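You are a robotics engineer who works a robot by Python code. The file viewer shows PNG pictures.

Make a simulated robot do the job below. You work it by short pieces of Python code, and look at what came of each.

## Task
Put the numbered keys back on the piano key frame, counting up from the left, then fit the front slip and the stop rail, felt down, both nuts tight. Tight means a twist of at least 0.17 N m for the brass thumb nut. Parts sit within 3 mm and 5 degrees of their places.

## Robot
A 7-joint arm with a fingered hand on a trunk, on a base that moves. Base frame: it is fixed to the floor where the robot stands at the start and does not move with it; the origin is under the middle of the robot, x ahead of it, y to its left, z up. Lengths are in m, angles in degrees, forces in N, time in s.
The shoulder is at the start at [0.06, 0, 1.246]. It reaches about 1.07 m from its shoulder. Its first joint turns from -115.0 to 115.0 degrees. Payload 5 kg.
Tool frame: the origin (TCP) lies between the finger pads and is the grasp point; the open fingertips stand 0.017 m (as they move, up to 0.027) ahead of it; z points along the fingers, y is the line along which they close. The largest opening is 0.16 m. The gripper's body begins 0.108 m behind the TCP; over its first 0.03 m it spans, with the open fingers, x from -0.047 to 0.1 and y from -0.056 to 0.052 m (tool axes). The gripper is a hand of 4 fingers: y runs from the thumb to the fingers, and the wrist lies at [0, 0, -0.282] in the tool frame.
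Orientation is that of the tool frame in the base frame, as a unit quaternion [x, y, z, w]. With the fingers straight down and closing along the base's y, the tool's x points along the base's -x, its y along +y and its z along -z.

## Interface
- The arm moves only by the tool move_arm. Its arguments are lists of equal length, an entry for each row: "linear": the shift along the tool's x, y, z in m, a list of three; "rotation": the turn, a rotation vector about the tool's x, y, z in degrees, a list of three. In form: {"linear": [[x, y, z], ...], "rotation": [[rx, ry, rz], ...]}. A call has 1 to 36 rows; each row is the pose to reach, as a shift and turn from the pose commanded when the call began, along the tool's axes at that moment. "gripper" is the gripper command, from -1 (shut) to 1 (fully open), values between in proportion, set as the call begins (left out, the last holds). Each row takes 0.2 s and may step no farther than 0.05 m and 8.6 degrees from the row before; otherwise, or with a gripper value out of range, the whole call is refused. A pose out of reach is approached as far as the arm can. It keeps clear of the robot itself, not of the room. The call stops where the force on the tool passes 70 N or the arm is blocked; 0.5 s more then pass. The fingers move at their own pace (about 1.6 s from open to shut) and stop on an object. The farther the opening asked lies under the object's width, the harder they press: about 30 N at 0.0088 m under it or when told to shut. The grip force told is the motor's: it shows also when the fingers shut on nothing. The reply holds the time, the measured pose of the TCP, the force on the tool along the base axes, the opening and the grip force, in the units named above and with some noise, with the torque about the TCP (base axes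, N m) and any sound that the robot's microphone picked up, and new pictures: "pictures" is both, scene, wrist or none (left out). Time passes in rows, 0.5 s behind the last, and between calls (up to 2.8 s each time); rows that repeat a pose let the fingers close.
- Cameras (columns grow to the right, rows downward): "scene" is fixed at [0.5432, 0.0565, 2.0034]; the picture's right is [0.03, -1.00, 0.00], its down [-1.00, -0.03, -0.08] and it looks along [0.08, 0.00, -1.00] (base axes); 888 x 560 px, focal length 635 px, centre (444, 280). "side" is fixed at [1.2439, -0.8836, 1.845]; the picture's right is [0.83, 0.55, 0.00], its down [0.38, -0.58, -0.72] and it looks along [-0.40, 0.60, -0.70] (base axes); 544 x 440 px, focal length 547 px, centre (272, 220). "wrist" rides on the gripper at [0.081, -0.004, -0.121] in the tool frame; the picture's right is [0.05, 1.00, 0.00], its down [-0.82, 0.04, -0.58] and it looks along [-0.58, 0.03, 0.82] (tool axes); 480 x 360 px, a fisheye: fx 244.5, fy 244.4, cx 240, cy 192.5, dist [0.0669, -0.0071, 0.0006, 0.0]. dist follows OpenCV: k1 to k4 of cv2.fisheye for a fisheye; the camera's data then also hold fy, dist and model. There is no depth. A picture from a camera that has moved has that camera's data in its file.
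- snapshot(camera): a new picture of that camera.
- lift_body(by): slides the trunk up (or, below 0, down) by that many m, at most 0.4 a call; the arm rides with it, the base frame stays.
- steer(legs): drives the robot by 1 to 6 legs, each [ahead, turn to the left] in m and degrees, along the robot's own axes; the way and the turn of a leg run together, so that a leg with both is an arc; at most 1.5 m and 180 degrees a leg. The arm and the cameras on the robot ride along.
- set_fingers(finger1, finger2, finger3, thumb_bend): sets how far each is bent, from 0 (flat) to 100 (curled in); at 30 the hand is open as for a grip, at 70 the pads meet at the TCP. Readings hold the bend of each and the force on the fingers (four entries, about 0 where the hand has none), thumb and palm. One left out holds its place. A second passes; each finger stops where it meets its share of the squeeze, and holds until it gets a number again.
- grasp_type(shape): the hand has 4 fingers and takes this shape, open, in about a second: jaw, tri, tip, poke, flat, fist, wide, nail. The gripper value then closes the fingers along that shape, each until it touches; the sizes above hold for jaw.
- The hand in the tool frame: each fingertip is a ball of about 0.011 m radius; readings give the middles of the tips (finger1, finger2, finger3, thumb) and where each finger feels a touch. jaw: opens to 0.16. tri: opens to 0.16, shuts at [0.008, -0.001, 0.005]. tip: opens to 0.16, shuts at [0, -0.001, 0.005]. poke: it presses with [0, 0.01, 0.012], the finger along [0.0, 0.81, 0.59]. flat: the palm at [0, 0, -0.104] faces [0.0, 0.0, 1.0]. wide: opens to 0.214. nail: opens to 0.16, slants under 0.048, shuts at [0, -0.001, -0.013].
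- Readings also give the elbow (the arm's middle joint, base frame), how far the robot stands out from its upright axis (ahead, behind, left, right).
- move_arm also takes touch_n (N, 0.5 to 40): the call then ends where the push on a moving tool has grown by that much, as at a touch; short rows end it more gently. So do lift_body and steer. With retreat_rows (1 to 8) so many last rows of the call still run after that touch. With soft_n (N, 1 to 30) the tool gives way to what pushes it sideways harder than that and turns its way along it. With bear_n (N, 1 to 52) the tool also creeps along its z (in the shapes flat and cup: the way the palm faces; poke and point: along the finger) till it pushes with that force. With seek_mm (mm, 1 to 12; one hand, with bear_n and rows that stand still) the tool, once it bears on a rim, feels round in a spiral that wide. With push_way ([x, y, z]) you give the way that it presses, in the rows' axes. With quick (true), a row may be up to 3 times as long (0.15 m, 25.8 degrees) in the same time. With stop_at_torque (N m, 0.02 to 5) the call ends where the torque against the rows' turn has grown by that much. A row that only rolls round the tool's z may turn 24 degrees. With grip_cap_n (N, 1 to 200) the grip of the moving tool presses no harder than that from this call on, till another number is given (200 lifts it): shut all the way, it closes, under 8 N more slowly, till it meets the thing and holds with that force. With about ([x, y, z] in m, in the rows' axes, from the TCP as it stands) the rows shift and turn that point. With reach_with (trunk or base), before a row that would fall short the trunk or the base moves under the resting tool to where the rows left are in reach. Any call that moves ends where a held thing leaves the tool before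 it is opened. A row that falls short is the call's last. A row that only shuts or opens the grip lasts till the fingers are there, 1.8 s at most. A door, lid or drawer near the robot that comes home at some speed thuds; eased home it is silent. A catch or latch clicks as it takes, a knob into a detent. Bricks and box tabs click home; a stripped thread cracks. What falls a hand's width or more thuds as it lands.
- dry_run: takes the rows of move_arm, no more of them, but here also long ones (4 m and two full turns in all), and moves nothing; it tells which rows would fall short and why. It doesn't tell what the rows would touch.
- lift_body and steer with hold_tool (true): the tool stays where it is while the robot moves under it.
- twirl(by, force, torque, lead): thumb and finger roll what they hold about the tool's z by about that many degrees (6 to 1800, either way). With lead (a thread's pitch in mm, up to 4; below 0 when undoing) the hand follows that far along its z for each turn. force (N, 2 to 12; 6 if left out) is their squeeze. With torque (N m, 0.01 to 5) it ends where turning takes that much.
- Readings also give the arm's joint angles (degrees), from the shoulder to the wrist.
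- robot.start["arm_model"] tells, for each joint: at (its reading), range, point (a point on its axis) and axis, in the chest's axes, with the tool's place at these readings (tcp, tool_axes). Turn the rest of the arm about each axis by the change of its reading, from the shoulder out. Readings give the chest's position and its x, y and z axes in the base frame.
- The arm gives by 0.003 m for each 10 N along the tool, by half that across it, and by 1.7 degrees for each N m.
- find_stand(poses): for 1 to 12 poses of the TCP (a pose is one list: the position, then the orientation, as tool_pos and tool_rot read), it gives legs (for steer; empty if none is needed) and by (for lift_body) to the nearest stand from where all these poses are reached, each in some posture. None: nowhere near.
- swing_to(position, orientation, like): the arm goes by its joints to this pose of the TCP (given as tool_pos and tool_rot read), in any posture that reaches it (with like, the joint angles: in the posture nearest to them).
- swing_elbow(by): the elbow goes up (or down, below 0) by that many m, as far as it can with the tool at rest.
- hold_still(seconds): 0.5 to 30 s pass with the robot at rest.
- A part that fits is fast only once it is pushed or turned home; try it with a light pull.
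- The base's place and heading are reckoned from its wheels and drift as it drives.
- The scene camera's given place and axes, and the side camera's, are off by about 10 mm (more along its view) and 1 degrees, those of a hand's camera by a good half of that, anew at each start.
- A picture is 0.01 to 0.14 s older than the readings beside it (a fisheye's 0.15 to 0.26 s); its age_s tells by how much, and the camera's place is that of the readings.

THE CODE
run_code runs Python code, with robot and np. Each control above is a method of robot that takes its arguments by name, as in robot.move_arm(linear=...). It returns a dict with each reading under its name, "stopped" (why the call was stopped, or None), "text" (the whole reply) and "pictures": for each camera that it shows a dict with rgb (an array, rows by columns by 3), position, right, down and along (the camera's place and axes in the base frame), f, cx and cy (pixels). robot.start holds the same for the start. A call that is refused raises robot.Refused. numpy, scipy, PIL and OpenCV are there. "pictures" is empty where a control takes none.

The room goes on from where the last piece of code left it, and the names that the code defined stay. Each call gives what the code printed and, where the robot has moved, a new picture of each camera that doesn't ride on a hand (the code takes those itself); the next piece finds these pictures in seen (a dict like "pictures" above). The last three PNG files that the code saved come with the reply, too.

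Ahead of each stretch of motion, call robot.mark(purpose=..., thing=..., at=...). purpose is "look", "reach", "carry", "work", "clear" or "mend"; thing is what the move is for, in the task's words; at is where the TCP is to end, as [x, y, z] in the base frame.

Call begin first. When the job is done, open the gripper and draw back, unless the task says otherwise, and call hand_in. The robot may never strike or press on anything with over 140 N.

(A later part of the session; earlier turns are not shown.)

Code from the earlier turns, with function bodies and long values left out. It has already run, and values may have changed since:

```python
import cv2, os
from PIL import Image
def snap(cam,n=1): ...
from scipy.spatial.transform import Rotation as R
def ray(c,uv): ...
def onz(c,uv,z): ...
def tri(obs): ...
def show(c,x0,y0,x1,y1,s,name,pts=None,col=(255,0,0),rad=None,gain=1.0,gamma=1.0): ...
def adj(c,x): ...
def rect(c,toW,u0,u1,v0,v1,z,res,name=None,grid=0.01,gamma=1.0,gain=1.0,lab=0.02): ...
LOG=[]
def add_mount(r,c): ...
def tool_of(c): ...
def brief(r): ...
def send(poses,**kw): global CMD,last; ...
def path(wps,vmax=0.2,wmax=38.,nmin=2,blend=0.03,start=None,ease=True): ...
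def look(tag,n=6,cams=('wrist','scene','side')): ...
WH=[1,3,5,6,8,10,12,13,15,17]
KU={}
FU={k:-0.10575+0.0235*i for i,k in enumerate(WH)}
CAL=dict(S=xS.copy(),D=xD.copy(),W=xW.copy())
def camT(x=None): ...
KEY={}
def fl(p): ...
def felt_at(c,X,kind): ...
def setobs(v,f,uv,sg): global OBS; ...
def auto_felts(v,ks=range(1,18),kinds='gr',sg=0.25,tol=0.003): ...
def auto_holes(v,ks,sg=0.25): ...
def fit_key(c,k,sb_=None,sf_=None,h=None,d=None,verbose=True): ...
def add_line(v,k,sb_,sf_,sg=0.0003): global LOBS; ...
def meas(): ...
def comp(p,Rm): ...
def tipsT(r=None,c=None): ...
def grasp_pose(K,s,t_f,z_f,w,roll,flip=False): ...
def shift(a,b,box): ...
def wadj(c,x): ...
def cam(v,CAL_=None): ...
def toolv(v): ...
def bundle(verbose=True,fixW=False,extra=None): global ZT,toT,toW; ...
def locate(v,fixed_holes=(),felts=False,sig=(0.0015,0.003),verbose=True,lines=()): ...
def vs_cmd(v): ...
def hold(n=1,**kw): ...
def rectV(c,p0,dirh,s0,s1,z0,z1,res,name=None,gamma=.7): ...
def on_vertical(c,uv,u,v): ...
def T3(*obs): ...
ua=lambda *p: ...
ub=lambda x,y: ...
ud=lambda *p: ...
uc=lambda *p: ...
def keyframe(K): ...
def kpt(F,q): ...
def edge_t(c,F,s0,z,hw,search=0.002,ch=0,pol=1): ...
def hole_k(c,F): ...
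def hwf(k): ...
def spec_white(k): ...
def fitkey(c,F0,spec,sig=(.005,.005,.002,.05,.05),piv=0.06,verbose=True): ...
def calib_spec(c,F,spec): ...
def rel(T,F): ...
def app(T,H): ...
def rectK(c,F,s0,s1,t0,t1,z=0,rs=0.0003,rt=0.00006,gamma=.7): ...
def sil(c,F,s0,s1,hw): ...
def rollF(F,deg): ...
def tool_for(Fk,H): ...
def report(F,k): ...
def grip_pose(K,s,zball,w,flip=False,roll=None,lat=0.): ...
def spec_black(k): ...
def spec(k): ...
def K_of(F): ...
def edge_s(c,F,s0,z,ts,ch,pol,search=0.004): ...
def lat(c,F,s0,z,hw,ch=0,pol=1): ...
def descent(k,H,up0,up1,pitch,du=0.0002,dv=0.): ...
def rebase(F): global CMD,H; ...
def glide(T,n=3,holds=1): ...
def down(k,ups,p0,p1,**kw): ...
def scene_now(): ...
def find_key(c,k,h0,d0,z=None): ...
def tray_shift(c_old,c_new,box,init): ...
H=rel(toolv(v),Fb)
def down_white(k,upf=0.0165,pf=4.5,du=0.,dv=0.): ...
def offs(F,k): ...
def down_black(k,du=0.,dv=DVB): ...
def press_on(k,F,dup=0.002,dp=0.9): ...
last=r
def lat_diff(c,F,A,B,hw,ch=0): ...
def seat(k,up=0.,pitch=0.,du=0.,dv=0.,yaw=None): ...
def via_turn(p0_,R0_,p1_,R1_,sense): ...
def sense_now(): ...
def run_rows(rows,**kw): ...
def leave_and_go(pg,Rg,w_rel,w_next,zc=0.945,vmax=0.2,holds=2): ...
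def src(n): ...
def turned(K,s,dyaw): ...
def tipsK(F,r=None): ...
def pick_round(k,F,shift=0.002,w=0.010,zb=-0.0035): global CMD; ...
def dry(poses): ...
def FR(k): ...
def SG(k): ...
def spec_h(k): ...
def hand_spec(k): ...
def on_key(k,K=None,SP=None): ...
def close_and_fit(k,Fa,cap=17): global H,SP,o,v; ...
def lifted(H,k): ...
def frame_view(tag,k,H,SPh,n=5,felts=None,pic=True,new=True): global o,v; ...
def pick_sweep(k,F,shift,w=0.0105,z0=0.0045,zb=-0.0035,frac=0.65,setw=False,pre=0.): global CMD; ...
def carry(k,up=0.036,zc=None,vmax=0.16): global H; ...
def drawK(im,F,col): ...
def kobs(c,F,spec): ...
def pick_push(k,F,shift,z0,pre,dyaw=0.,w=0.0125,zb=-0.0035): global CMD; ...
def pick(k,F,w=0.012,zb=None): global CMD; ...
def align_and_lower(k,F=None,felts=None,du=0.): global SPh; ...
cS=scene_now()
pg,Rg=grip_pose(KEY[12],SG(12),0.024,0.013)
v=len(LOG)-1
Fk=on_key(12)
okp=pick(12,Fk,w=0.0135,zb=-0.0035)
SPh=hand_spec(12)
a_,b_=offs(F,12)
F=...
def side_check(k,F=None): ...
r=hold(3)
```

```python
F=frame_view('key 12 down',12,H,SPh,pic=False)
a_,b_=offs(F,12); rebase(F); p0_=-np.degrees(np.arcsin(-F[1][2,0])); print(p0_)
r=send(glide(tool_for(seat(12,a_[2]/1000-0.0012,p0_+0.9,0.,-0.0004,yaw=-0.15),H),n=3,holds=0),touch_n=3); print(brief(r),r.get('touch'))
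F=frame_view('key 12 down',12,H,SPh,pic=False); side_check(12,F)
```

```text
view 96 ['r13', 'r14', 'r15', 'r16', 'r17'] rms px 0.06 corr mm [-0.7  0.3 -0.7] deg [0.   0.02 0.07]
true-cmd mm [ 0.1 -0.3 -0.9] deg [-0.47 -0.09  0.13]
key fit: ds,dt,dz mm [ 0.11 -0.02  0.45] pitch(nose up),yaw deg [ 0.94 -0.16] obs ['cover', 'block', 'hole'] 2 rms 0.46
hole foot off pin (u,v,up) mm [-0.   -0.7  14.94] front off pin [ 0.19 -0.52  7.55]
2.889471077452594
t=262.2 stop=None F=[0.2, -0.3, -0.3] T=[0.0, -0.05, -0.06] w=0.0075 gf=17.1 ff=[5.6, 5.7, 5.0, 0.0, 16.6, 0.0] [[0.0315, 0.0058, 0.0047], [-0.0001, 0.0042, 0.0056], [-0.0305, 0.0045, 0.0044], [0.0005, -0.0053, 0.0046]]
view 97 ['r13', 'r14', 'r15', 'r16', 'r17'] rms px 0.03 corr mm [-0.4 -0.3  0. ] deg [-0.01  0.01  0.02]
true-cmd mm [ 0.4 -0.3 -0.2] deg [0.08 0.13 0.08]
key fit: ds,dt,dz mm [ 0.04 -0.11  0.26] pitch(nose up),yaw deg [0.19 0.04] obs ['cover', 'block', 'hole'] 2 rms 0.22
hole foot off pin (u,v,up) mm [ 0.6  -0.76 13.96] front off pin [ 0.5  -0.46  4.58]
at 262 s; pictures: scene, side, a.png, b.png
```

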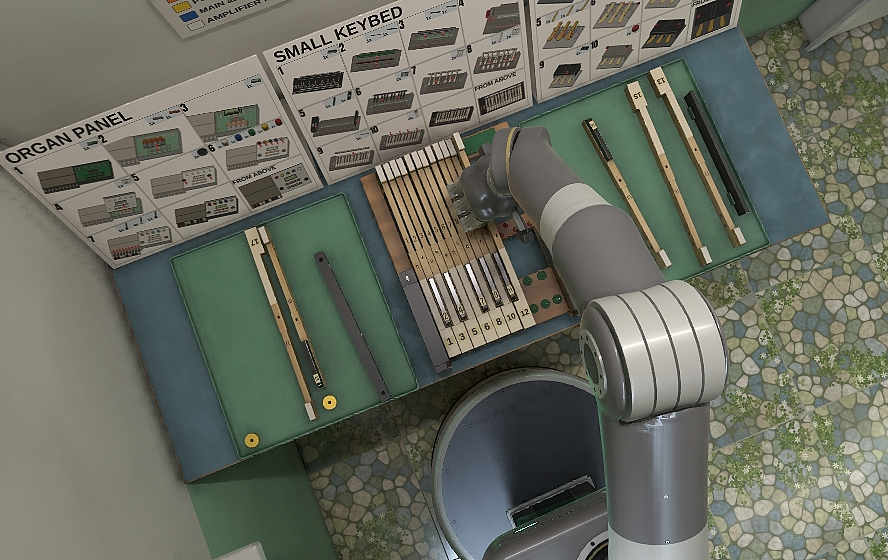

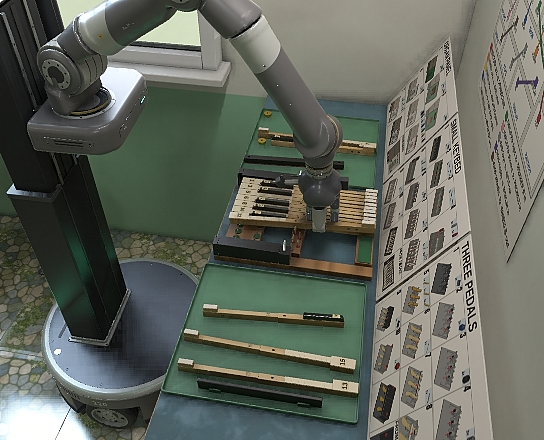

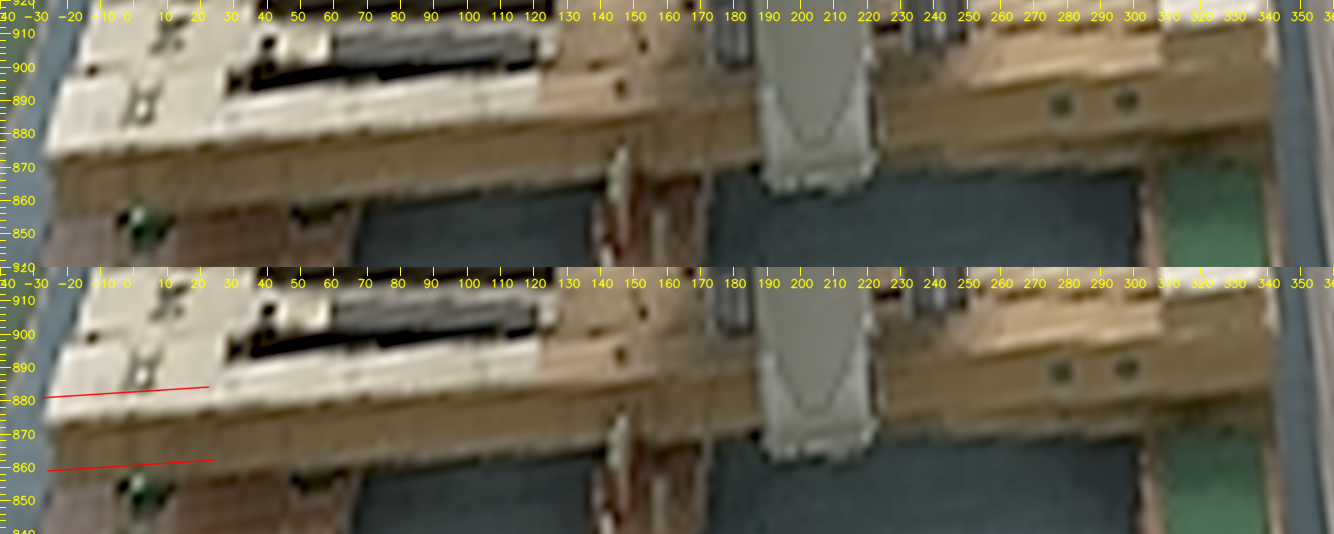

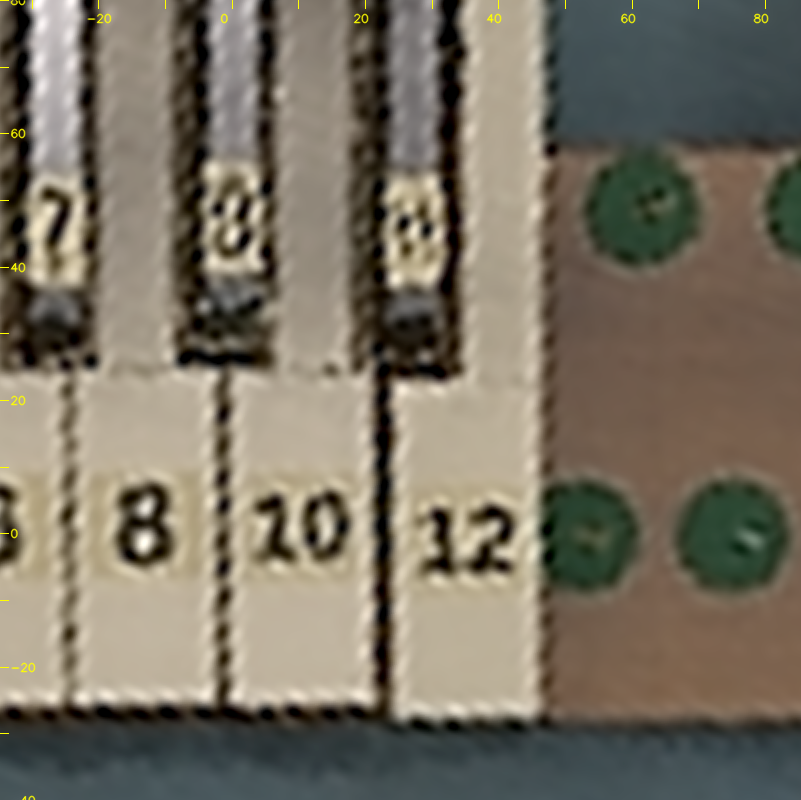

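```python
cS=scene_now(); cD=adj(snap('side',6),CAL['D'])
cT=camT()
def onx(px,x):
    d=ray(cT,px)[0]; return np.round((cT['position']+d*(x-cT['position'][0])/d[0])*1000,1)
show(cam(86),200,60,480,360,3,'c.png',gamma=.7)
print(LOG[85]['tag'],LOG[86]['tag'])
show(cam(85),60,40,220,360,3,'a.png',gamma=.6)
im1=show(cS,660,70,780,230,5,None,gamma=.6); im2=show(cD,180,360,340,420,5,None,gamma=.6)
Image.fromarray(np.vstack([np.pad(im1,((0,0),(0,200),(0,0))),im2])).save('b.png')
```

```text
over key 11 closed on key 11
at 262 s; pictures: c.png, a.png, b.png
```

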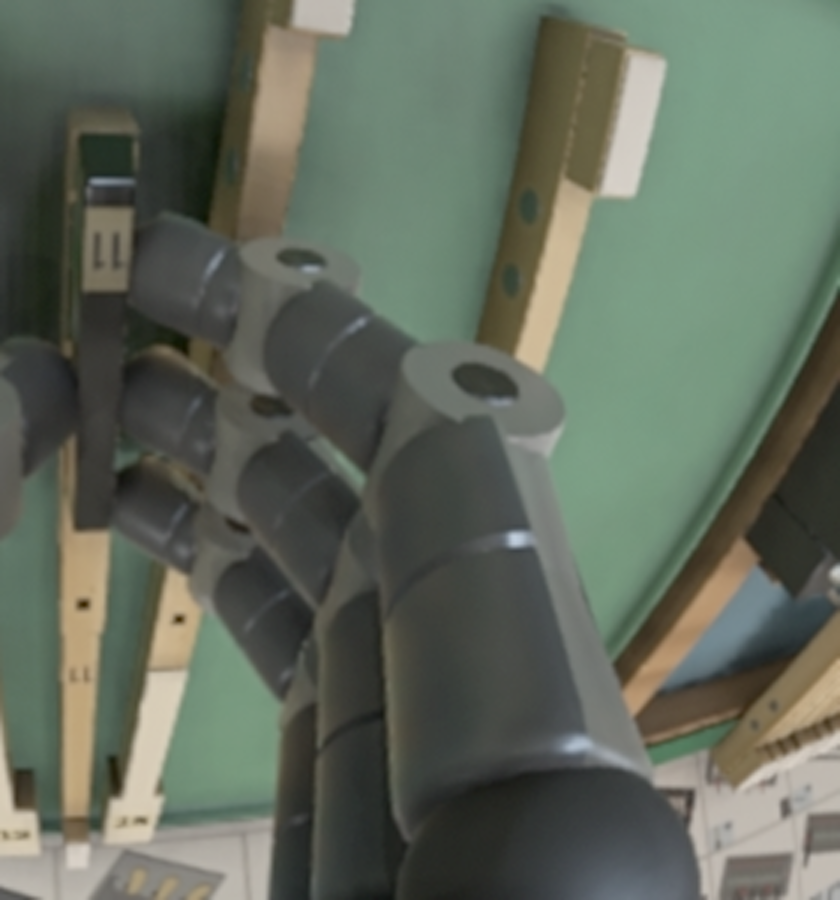

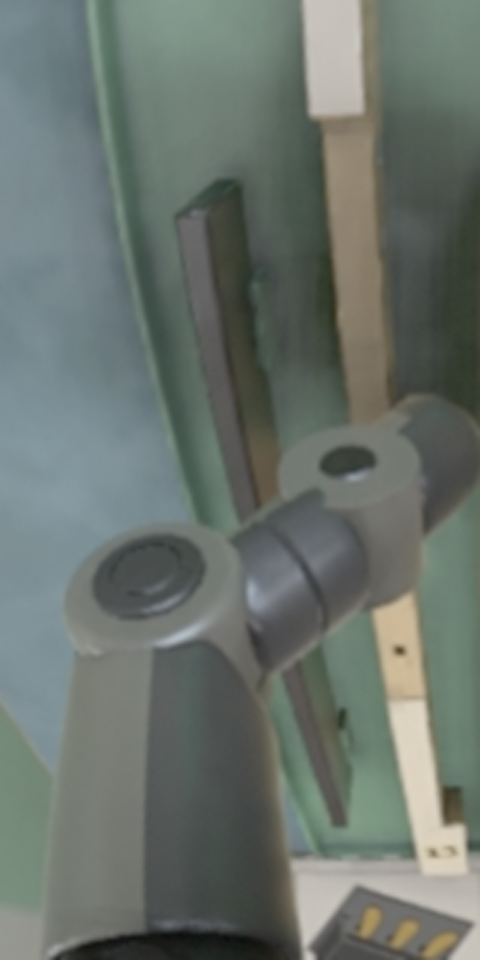

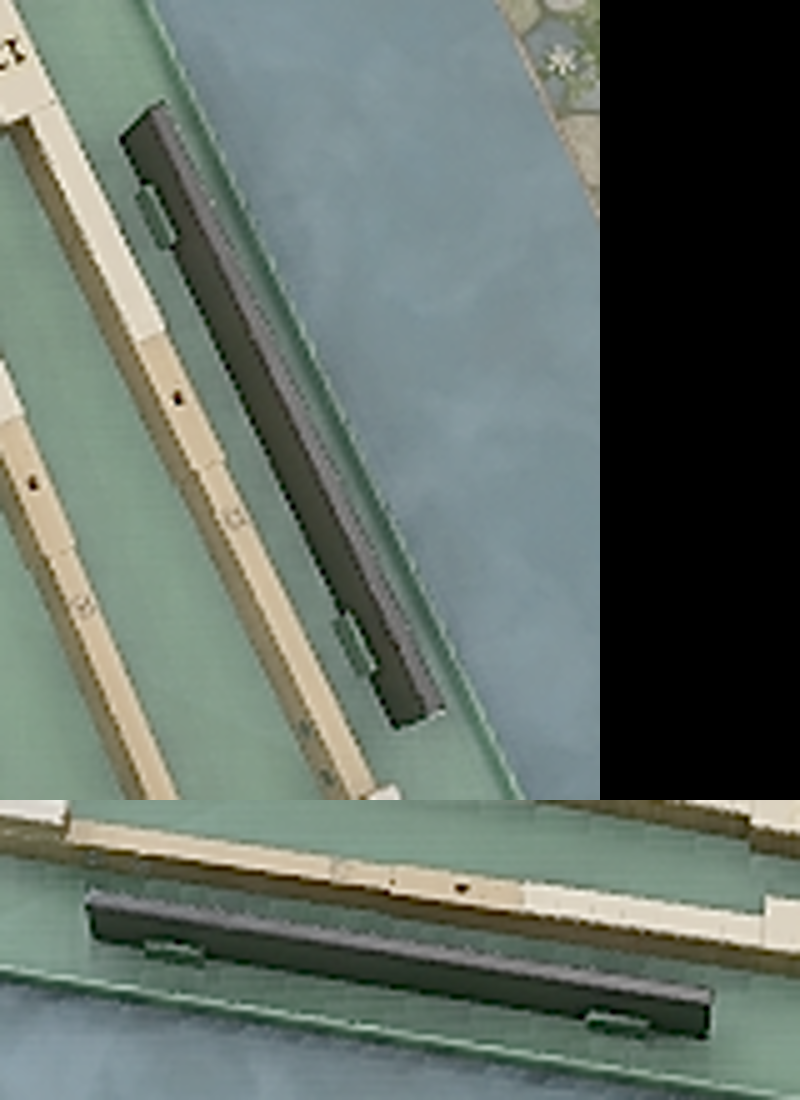

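```python
def px(x0,y0,s,x,y): return (x0+(x+.5)/s-.5,y0+(y+.5)/s-.5)
cW=cam(85)
def tt(n,*obs):
    X,e=tri(list(obs)); print(n,np.round(toT(X)*1000,1),[list(x) for x in e])
S_=lambda x,y:(cS,px(660,70,5,x,y)); D_=lambda x,y:(cD,px(180,360,5,x,y-800)); W_=lambda x,y:(cW,px(60,40,3,x,y))
tt('front top right',S_(443,708),D_(86,904),W_(176,216))
tt('front top left',S_(426,717),D_(88,888),W_(207,209))
tt('front bottom left',S_(398,729),W_(241,181))
tt('front bottom right',D_(93,939),W_(220,178))
tt('back top right',S_(163,100),D_(713,1004),W_(332,826))
tt('back top left',S_(148,107),D_(713,988),W_(347,825))
for n,c_,q in (('back bottom left',cS,S_(120,137)[1]),('back bottom right',cD,D_(710,1038)[1]),('front bottom left',cS,S_(398,729)[1]),('front bottom right',cD,D_(93,939)[1])):
    print(n,np.round(toT(onz(c_,q,0.8255))*1000,1))
print('knuckle1',onx(px(200,60,3,302,261),0.041),'outer',onx(px(200,60,3,360,275),0.041),'joint2',onx(px(200,60,3,486,383),0.042),'outer',onx(px(200,60,3,565,410),0.042))
print('thumb knuckle',onx(px(60,40,3,348,462),0.014),onx(px(60,40,3,279,480),0.014),'joint2',onx(px(60,40,3,150,577),0.017),onx(px(60,40,3,65,610),0.017), LOG[85]['r']['fingertips'],LOG[86]['r']['fingertips'])
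```

```text
front top right [495.3  17.5 853.6] [[np.float64(0.3), np.float64(-0.1)], [np.float64(-0.2), np.float64(0.1)], [np.float64(1.3), np.float64(0.4)]]
front top left [488.2  16.5 853.4] [[np.float64(0.4), np.float64(-0.0)], [np.float64(-0.1), np.float64(0.1)], [np.float64(1.4), np.float64(0.5)]]
front bottom left [488.9  16.8 827.8] [[np.float64(-0.1), np.float64(0.2)], [np.float64(-0.4), np.float64(0.4)]]
front bottom right [494.5  16.9 824.5] [[np.float64(-0.4), np.float64(0.1)], [np.float64(0.6), np.float64(0.9)]]
back top right [494.1 268.6 855.4] [[np.float64(0.0), np.float64(-0.0)], [np.float64(-0.2), np.float64(0.3)], [np.float64(0.4), np.float64(0.3)]]
back top left [487.5 267.9 855.4] [[np.float64(-0.0), np.float64(0.1)], [np.float64(-0.1), np.float64(0.4)], [np.float64(0.4), np.float64(0.4)]]
back bottom left [[488.5 268.4 825.5]]
back bottom right [[491.9 269.3 825.5]]
front bottom left [[490.5  17.2 825.5]]
front bottom right [[494.6  17.9 825.5]]
knuckle1 [ 41.   33.2 -13.6] outer [ 41.   42.3 -17.6] joint2 [ 42.   50.2 -50.5] outer [ 42.   59.8 -56. ]
thumb knuckle [ 14.  -29.9 -20.3] [ 14.  -41.  -26.4] joint2 [ 17.  -52.5 -54.6] [ 17.  -63.1 -62.5] [[0.029, 0.017, 0.0061], [0.001, 0.0172, 0.0061], [-0.03, 0.0166, 0.0075], [0.0009, -0.0204, 0.0048]] [[0.0303, 0.0134, 0.0055], [-0.0005, 0.0127, 0.007], [-0.0302, 0.0131, 0.0062], [0.0009, -0.0155, 0.0039]]
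at 262 s; pictures: none, as the robot has not moved
```

```python
KEY[13]=find_key(cS,13,KEY[13]['h'][:2],KEY[13]['d'])
CMD=list(toolv(v)); THING,NEXT='key 12','key 13'
pg,Rg=grip_pose(KEY[13],SG(13),0.026,0.0125,lat=-0.0045)
a=np.r_[CMD[0][:2],0.945]; b=np.r_[pg[:2],0.945]
t_=dry([(a,CMD[1])]+via_turn(a,CMD[1],b,Rg,sense_now())+[(b,Rg),(pg,Rg)]); print(t_)
if t_.startswith('every row'):
    r=leave_and_go(pg,Rg,0.0125,0.0125)
    o=look('over key 13',n=5); v=len(LOG)-1; Fk=on_key(13); print(tipsK(Fk))
    show(cam(v),120,0,360,360,3,'a.png',gamma=.8)
```

```text
key fit: ds,dt,dz mm [-0.37 -0.04 -0.04] pitch(nose up),yaw deg [-0.  0.] obs ['cover', 'step', 'block', 'hole'] 12 rms 1.36
13 [456.5 162.9 845.3] yaw 0.62
would fall short: row 3, 4 (row 3: joint 7 at its end (1 is at the shoulder); short by 0.099 m and 125.0 degrees; another posture of the arm reaches the last pose; with reach_with the robot looks for a place from which the rows are in reach)
fingertips at the last pose, as now bent (base frame): [[0.89, -0.431, 0.874], [0.863, -0.443, 0.873], [0.835, -0.454, 0.873], [0.851, -0.416, 0.872]]
at 262 s; pictures: scene, side
```

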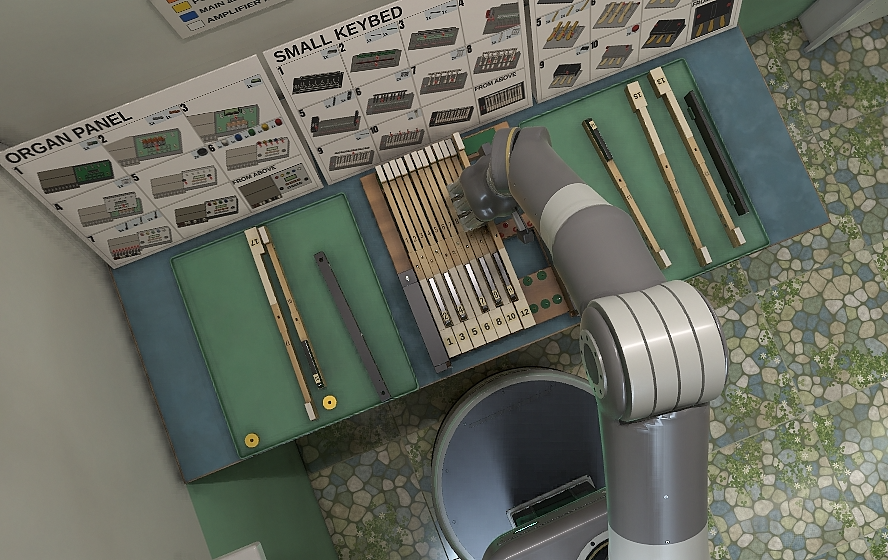

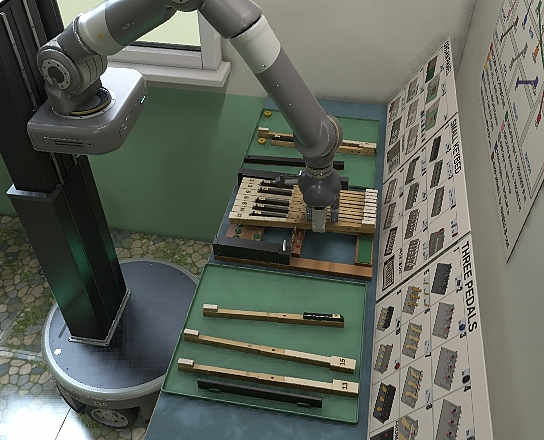

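```python
rows=path([(a,CMD[1])]+via_turn(a,CMD[1],b,Rg,sense_now())+[(b,Rg),(pg,Rg)],vmax=0.2,wmax=42,blend=0.03)
print(len(rows),sense_now(),last['joint angles'])
print([np.round(R.from_matrix(CMD[1].T@x[1]).as_rotvec(degrees=True)[2]) for x in rows])
print(dry(rows))
def unwrap_rots(poses):
    Rc=CMD[1]; out=[]; prev=np.zeros(3)
    for _,Rm in poses:
        q=R.from_matrix(Rc.T@Rm).as_rotvec(degrees=True); n=np.linalg.norm(q)
        if n>1e-6:
            q2=q*(n-360)/n
            if np.linalg.norm(q2-prev)<np.linalg.norm(q-prev): q=q2
        out.append([float(x) for x in q]); prev=q
    return out
def dry(poses):
    pc,Rc=CMD
    return robot.dry_run(linear=[[float(a) for a in Rc.T@(p-pc)] for p,_ in poses],rotation=unwrap_rots(poses))['text']
print(dry(rows))
```

```text
27 1 [11.4, 48.7, 1.9, 96.2, 0.5, 37.5, -118.3]
[np.float64(-0.0), np.float64(-0.0), np.float64(6.0), np.float64(14.0), np.float64(22.0), np.float64(30.0), np.float64(39.0), np.float64(47.0), np.float64(55.0), np.float64(63.0), np.float64(71.0), np.float64(80.0), np.float64(88.0), np.float64(96.0), np.float64(104.0), np.float64(112.0), np.float64(121.0), np.float64(129.0), np.float64(137.0), np.float64(145.0), np.float64(153.0), np.float64(161.0), np.float64(170.0), np.float64(178.0), np.float64(-178.0), np.float64(-178.0), np.float64(-178.0)]
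would fall short: row 25, 26, 27 (row 25: joint 7 at its end (1 is at the shoulder); short by 0.01 m and 140.0 degrees; another posture of the arm reaches the last pose; with reach_with the robot looks for a place from which the rows are in reach)
fingertips at the last pose, as now bent (base frame): [[0.89, -0.431, 0.874], [0.863, -0.443, 0.873], [0.835, -0.454, 0.873], [0.851, -0.416, 0.872]]
every row is in reach
fingertips at the last pose, as now bent (base frame): [[0.89, -0.431, 0.874], [0.863, -0.443, 0.873], [0.835, -0.454, 0.873], [0.851, -0.416, 0.872]]
at 262 s; pictures: scene, side
```

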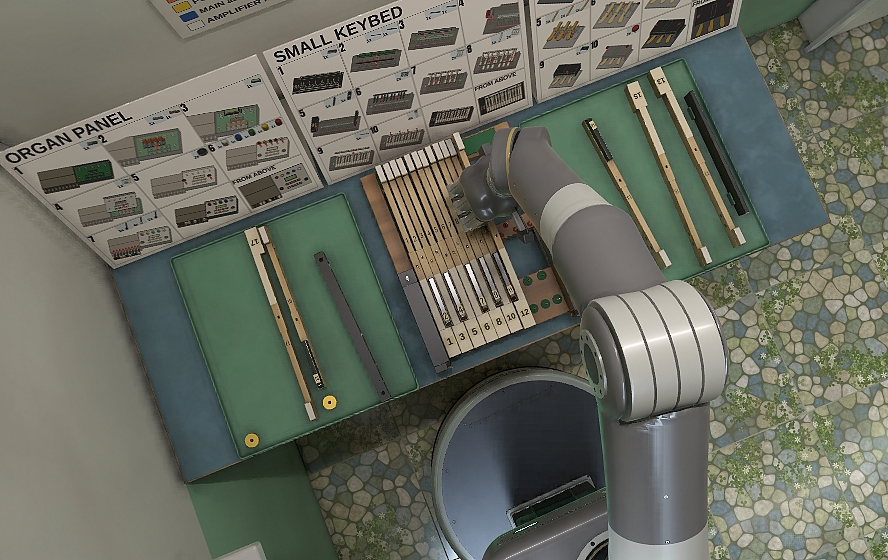

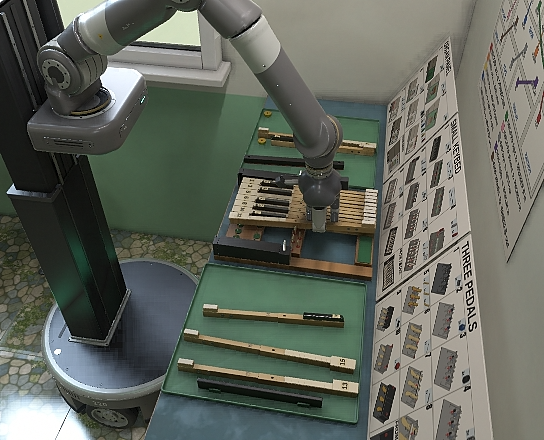

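```python
def send(poses,**kw):
    """poses: list of (p,R) in the base frame, one per row"""
    global last,CMD
    pc,Rc=CMD
    lin=[[float(a) for a in Rc.T@(p-pc)] for p,_ in poses]
    r=robot.move_arm(linear=lin,rotation=unwrap_rots(poses),pictures='wrist',**kw)
    last=r; c=r['pictures']['wrist']; add_mount(r,c)
    if r['stopped'] is None: CMD=[np.array(poses[-1][0]),poses[-1][1]]
    else: CMD=list(tool_of(c)); print('STOPPED',r['stopped'])
    return r
r=leave_and_go(pg,Rg,0.0125,0.0125)
o=look('over key 13',n=5); v=len(LOG)-1; Fk=on_key(13); print(tipsK(Fk))
show(cam(v),120,0,360,360,3,'a.png',gamma=.8)
```

```text
released t=263.8 stop=None F=[0.8, 0.9, -0.6] T=[0.03, 0.01, 0.02] w=0.0115 gf=0.0 ff=[0.0, 0.0, 0.0, 0.0, 0.0, 0.0]
arrived 29 t=269.7 stop=None F=[-0.7, -0.2, -0.2] T=[-0.01, -0.01, 0.0] w=0.0116 gf=0.1 ff=[0.1, 0.0, 0.0, 0.0, 0.0, 0.1] [17.2, 68.8, -45.3, 78.0, 35.8, 59.3, 1.4]
key fit: ds,dt,dz mm [ 1.82  2.46 -0.95] pitch(nose up),yaw deg [0.07 0.2 ] obs ['cover', 'step', 'block', 'hole'] 13 rms 0.60
[[32.4, 12.1, 27.2], [62.3, 11.1, 28.7], [91.7, 11.2, 28.3], [62.6, -24.6, 27.5]]
at 270 s; pictures: scene, side, a.png
```

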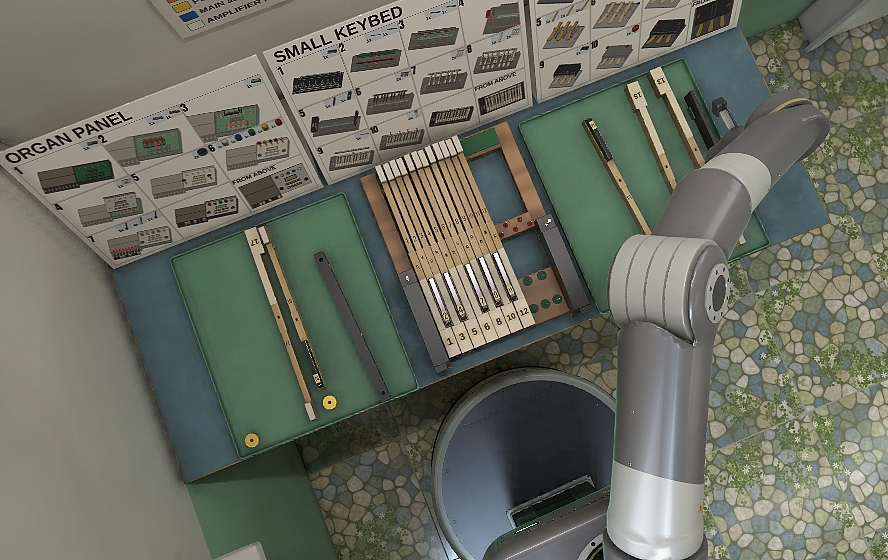

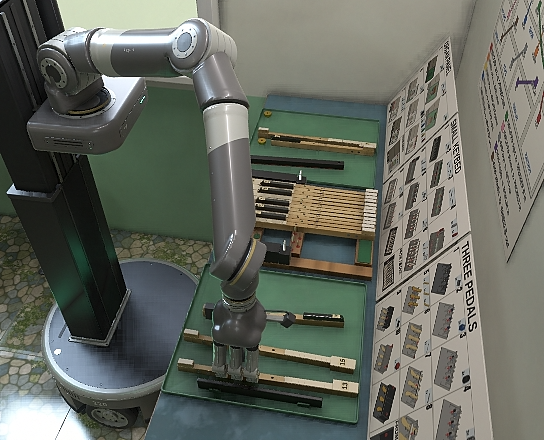

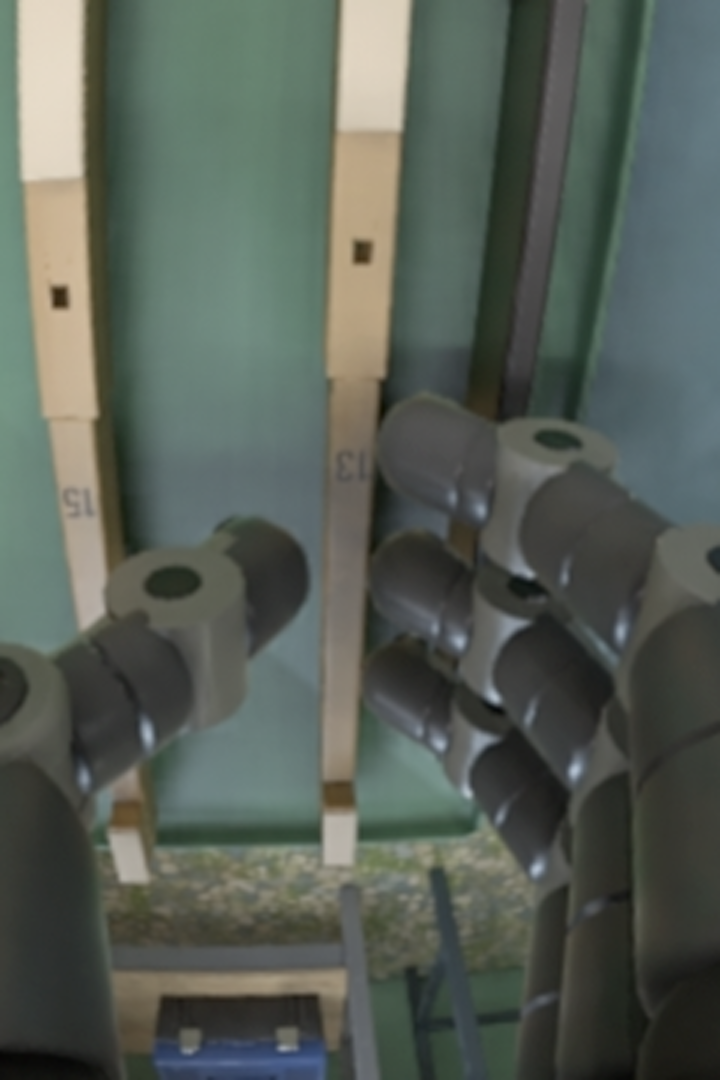

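```python
okp=pick_push(13,Fk,-0.011,0.0052,-0.0040,dyaw=0.); print(okp)
```

```text
down t=272.9 stop=None F=[0.6, 0.1, 0.9] T=[0.01, -0.01, -0.03] w=0.0116 gf=0.0 ff=[0.0, 0.0, 0.0, 0.0, 0.0, 0.0] None
closed t=274.0 stop=None F=[-0.8, -0.1, -0.4] T=[0.02, 0.01, -0.03] w=0.0044 gf=17.3 ff=[5.8, 5.1, 5.0, 0.1, 15.8, 0.1] [[0.0294, 0.0054, 0.0061], [0.0004, 0.0035, 0.0048], [-0.0301, 0.0042, 0.006], [0.0, -0.0065, 0.0048]]
key fit: ds,dt,dz mm [-1.83 -0.47  1.15] pitch(nose up),yaw deg [ 0.13 -1.09] obs ['cover', 'step', 'block', 'hole'] 13 rms 0.44
key fit: ds,dt,dz mm [-0.02 -0.01  0.09] pitch(nose up),yaw deg [0.06 0.  ] obs ['cover', 'step', 'block', 'hole'] 13 rms 0.43
tips in key frame [[34.7, 13.3, -5.5], [65.0, 13.6, -5.0], [95.6, 13.3, -4.5], [65.3, -15.3, -5.6]]
True
at 274 s; pictures: scene, side, a.png
```

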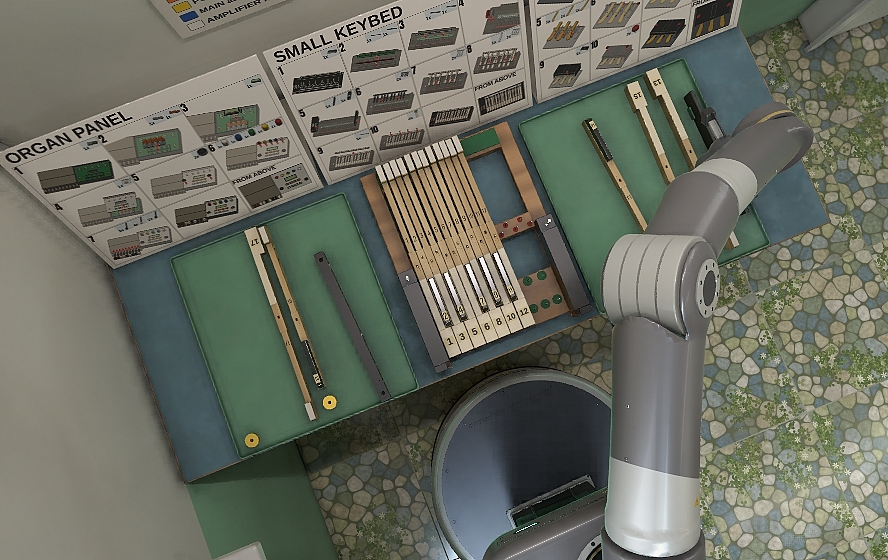

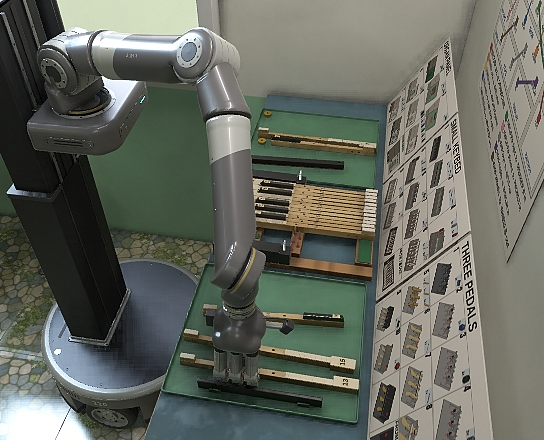

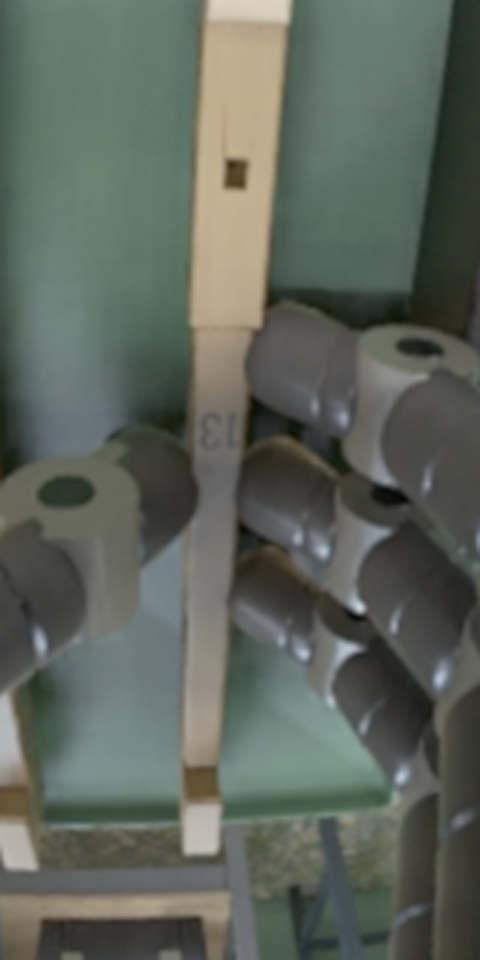

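```python
r=carry(13,up=0.035)
SPh=hand_spec(13); F=frame_view('key 13 over pins',13,H,SPh,pic=False)
a_,b_=offs(F,13)
if abs(a_[2]-35)<4 and abs(b_[2]-35)<6:
    UPF=0.0143; PF=4.4
    F,ok=align_and_lower(13,F); print(ok)
    side_check(13,F)
```

```text
carried 31 t=280.4 stop=None F=[0.5, 0.6, -0.5] T=[-0.02, -0.03, -0.01] w=0.0046 gf=17.2 ff=[5.5, 4.8, 5.8, 0.0, 16.1, 0.1]
view 100 ['r14', 'r15', 'r16', 'r17'] rms px 0.04 corr mm [-0.   0.7 -0.4] deg [0.02 0.   0.02]
true-cmd mm [-1.3 -0.5  0.1] deg [ 0.2   0.13 -0.08]
key fit: ds,dt,dz mm [-0.51 -0.11  0.07] pitch(nose up),yaw deg [-0.44 -0.11] obs ['cover', 'block', 'hole'] 2 rms 0.07
hole foot off pin (u,v,up) mm [-1.41 -0.94 34.47] front off pin [-1.63 -0.93 32.81]
view 101 ['r14', 'r15', 'r16', 'r17'] rms px 0.03 corr mm [-0.4  0.2  0.2] deg [0.01 0.01 0.01]
true-cmd mm [-0.2  0.1  0.4] deg [-0.21 -0.16 -0.17]
key fit: ds,dt,dz mm [-0.   -0.09  0.08] pitch(nose up),yaw deg [ 0.04 -0.06] obs ['cover', 'block', 'hole'] 2 rms 0.12
hole foot off pin (u,v,up) mm [-0.31 -0.04 27.08] front off pin [-0.65 -0.05 26.98]
lowered t=284.1 stop=None F=[2.1, -1.5, 0.1] T=[-0.12, 0.08, -0.06] w=0.0047 gf=17.1 ff=[5.8, 4.9, 5.3, 0.0, 17.7, 0.0]
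view 102 ['r14', 'r15', 'r16', 'r17'] rms px 0.05 corr mm [-0.5  0.7  0.6] deg [0.03 0.   0.04]
true-cmd mm [-0.5 -0.5  0.2] deg [-0.29 -0.04  0.18]
key fit: ds,dt,dz mm [0.13 0.05 0.15] pitch(nose up),yaw deg [ 1.14 -0.02] obs ['cover', 'block', 'hole'] 2 rms 0.36
hole foot off pin (u,v,up) mm [-0.39 -1.03 16.19] front off pin [ 0.29 -0.81  8.61]
False
at 284 s; pictures: scene, side, a.png, b.png
```

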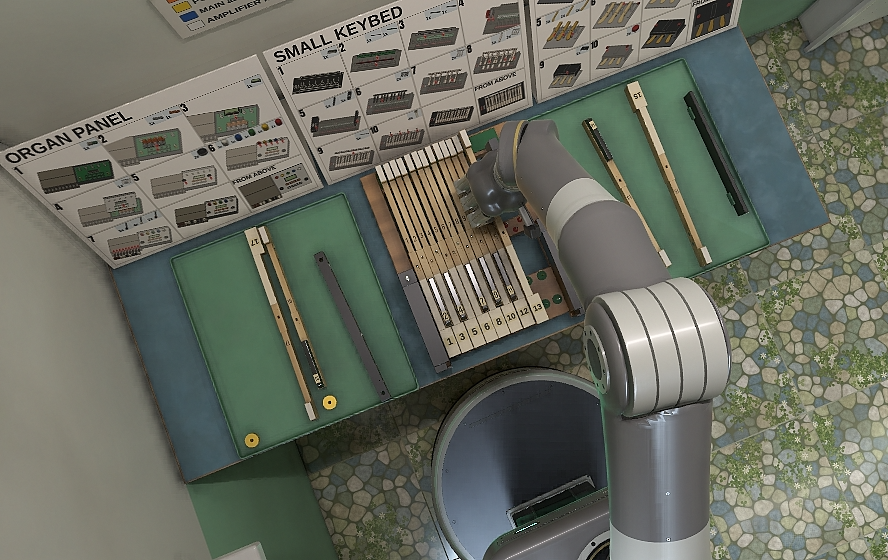

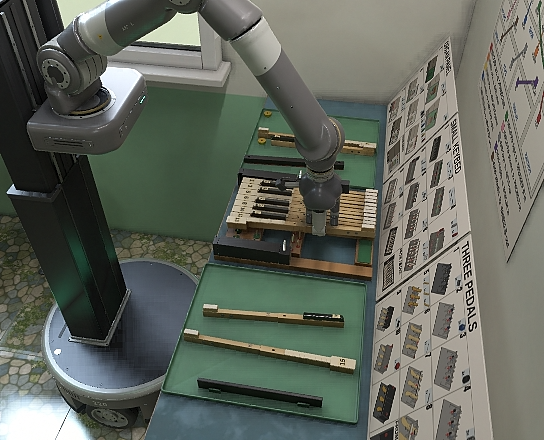

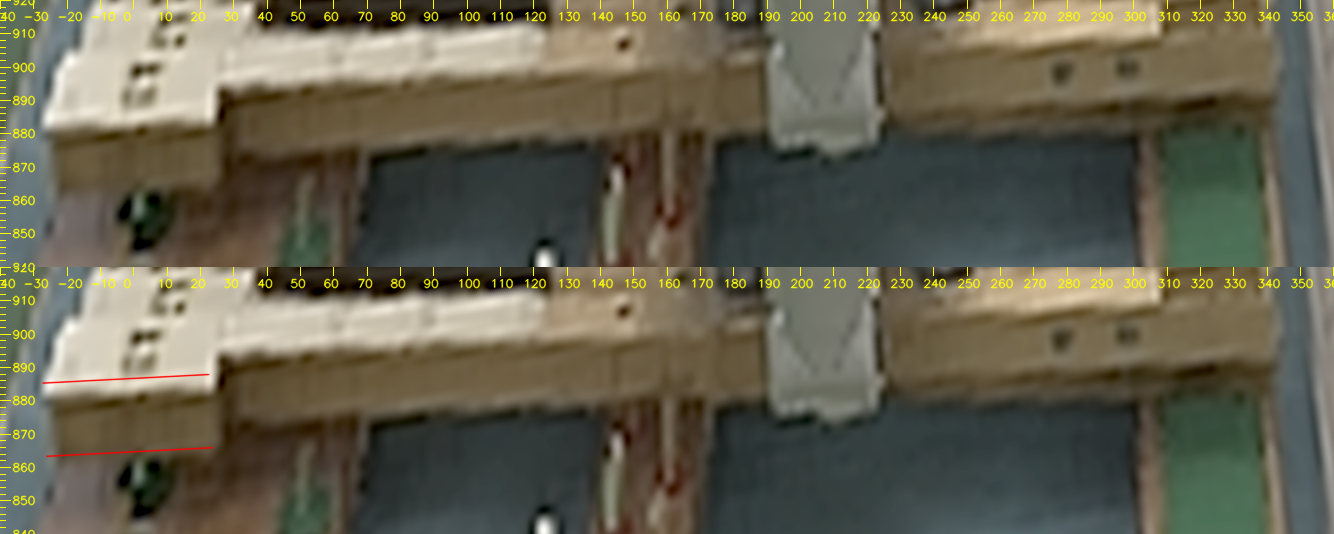

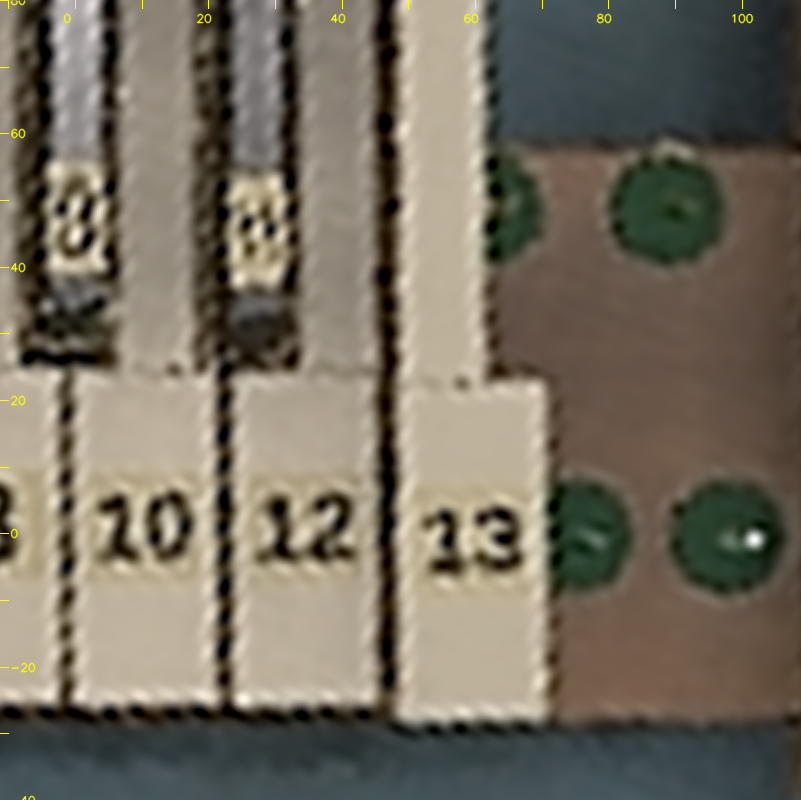

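```python
a_,b_=offs(F,13); rebase(F); p0_=-np.degrees(np.arcsin(-F[1][2,0])); print(p0_)
r=send(glide(tool_for(seat(13,a_[2]/1000-0.001,p0_+0.7,0.0001,-0.0002,yaw=-0.3),H),n=3,holds=0),touch_n=3); print(brief(r),r.get('touch'))
F=frame_view('key 13 down',13,H,SPh,pic=False); side_check(13,F)
```

```text
2.9692025148845462
t=285.0 stop=None F=[0.2, 0.3, 0.5] T=[0.01, 0.03, 0.05] w=0.0047 gf=17.2 ff=[5.4, 5.9, 6.1, 0.0, 16.8, 0.0] [[0.0315, 0.0062, 0.0089], [0.0008, 0.0046, 0.0052], [-0.0304, 0.0039, 0.0048], [-0.0002, -0.0056, 0.0047]]
view 103 ['r14', 'r15', 'r16', 'r17'] rms px 0.09 corr mm [ 0.1 -0.5  0.5] deg [-0.02 -0.02  0.04]
true-cmd mm [-0.4 -0.6 -0.3] deg [0.31 0.18 0.25]
key fit: ds,dt,dz mm [-0.    0.35  0.3 ] pitch(nose up),yaw deg [-0.45  0.08] obs ['cover', 'block', 'hole'] 2 rms 0.32
hole foot off pin (u,v,up) mm [-0.34 -0.54 14.32] front off pin [-0.28 -0.1   3.01]
at 285 s; pictures: scene, side, a.png, b.png
```

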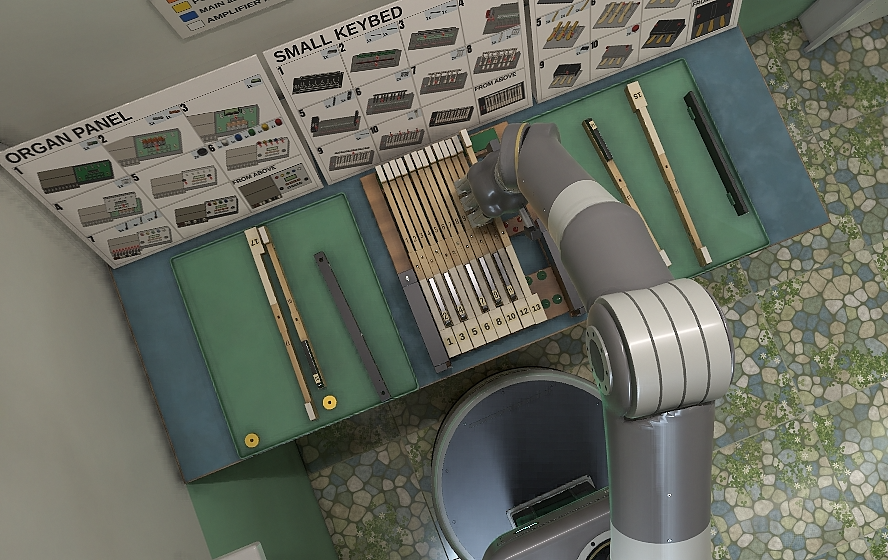

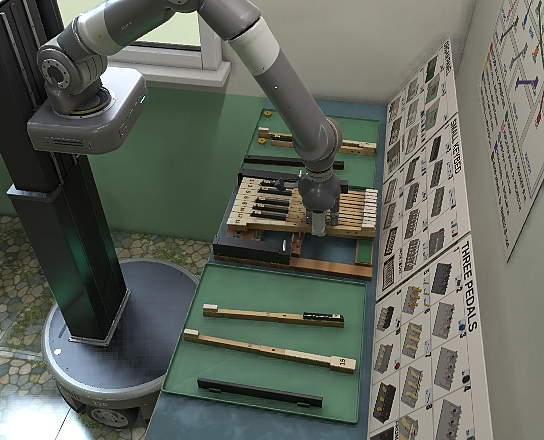

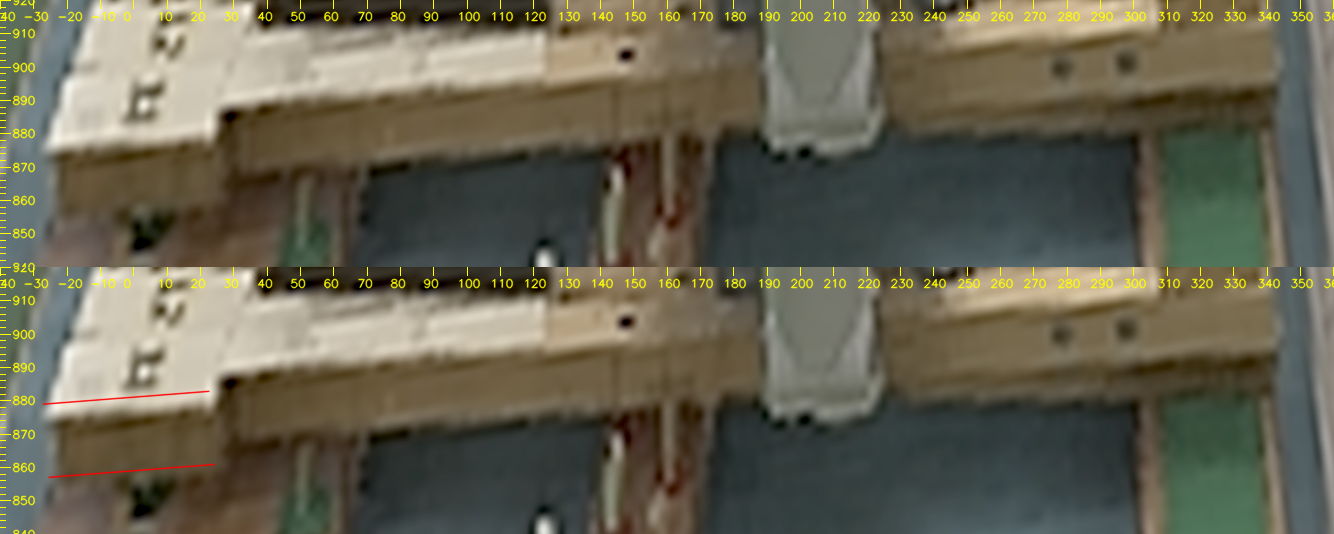

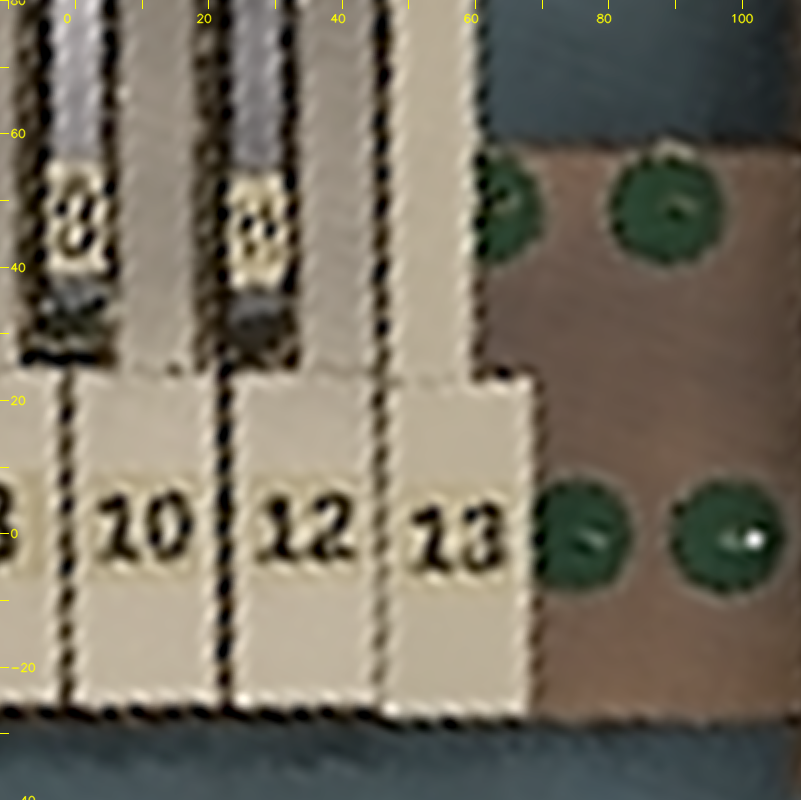

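```python
YB=-0.1
a_=rect(cam(88),toW,-0.10,0.17,-0.05,0.17,0.879,0.00025,'a.png',gamma=.7)
b_=rect(cam(101),toW,-0.10,0.17,0.08,0.25,0.877,0.00025,'b.png',gamma=.7)
```

```text
at 285 s; pictures: a.png, b.png
```

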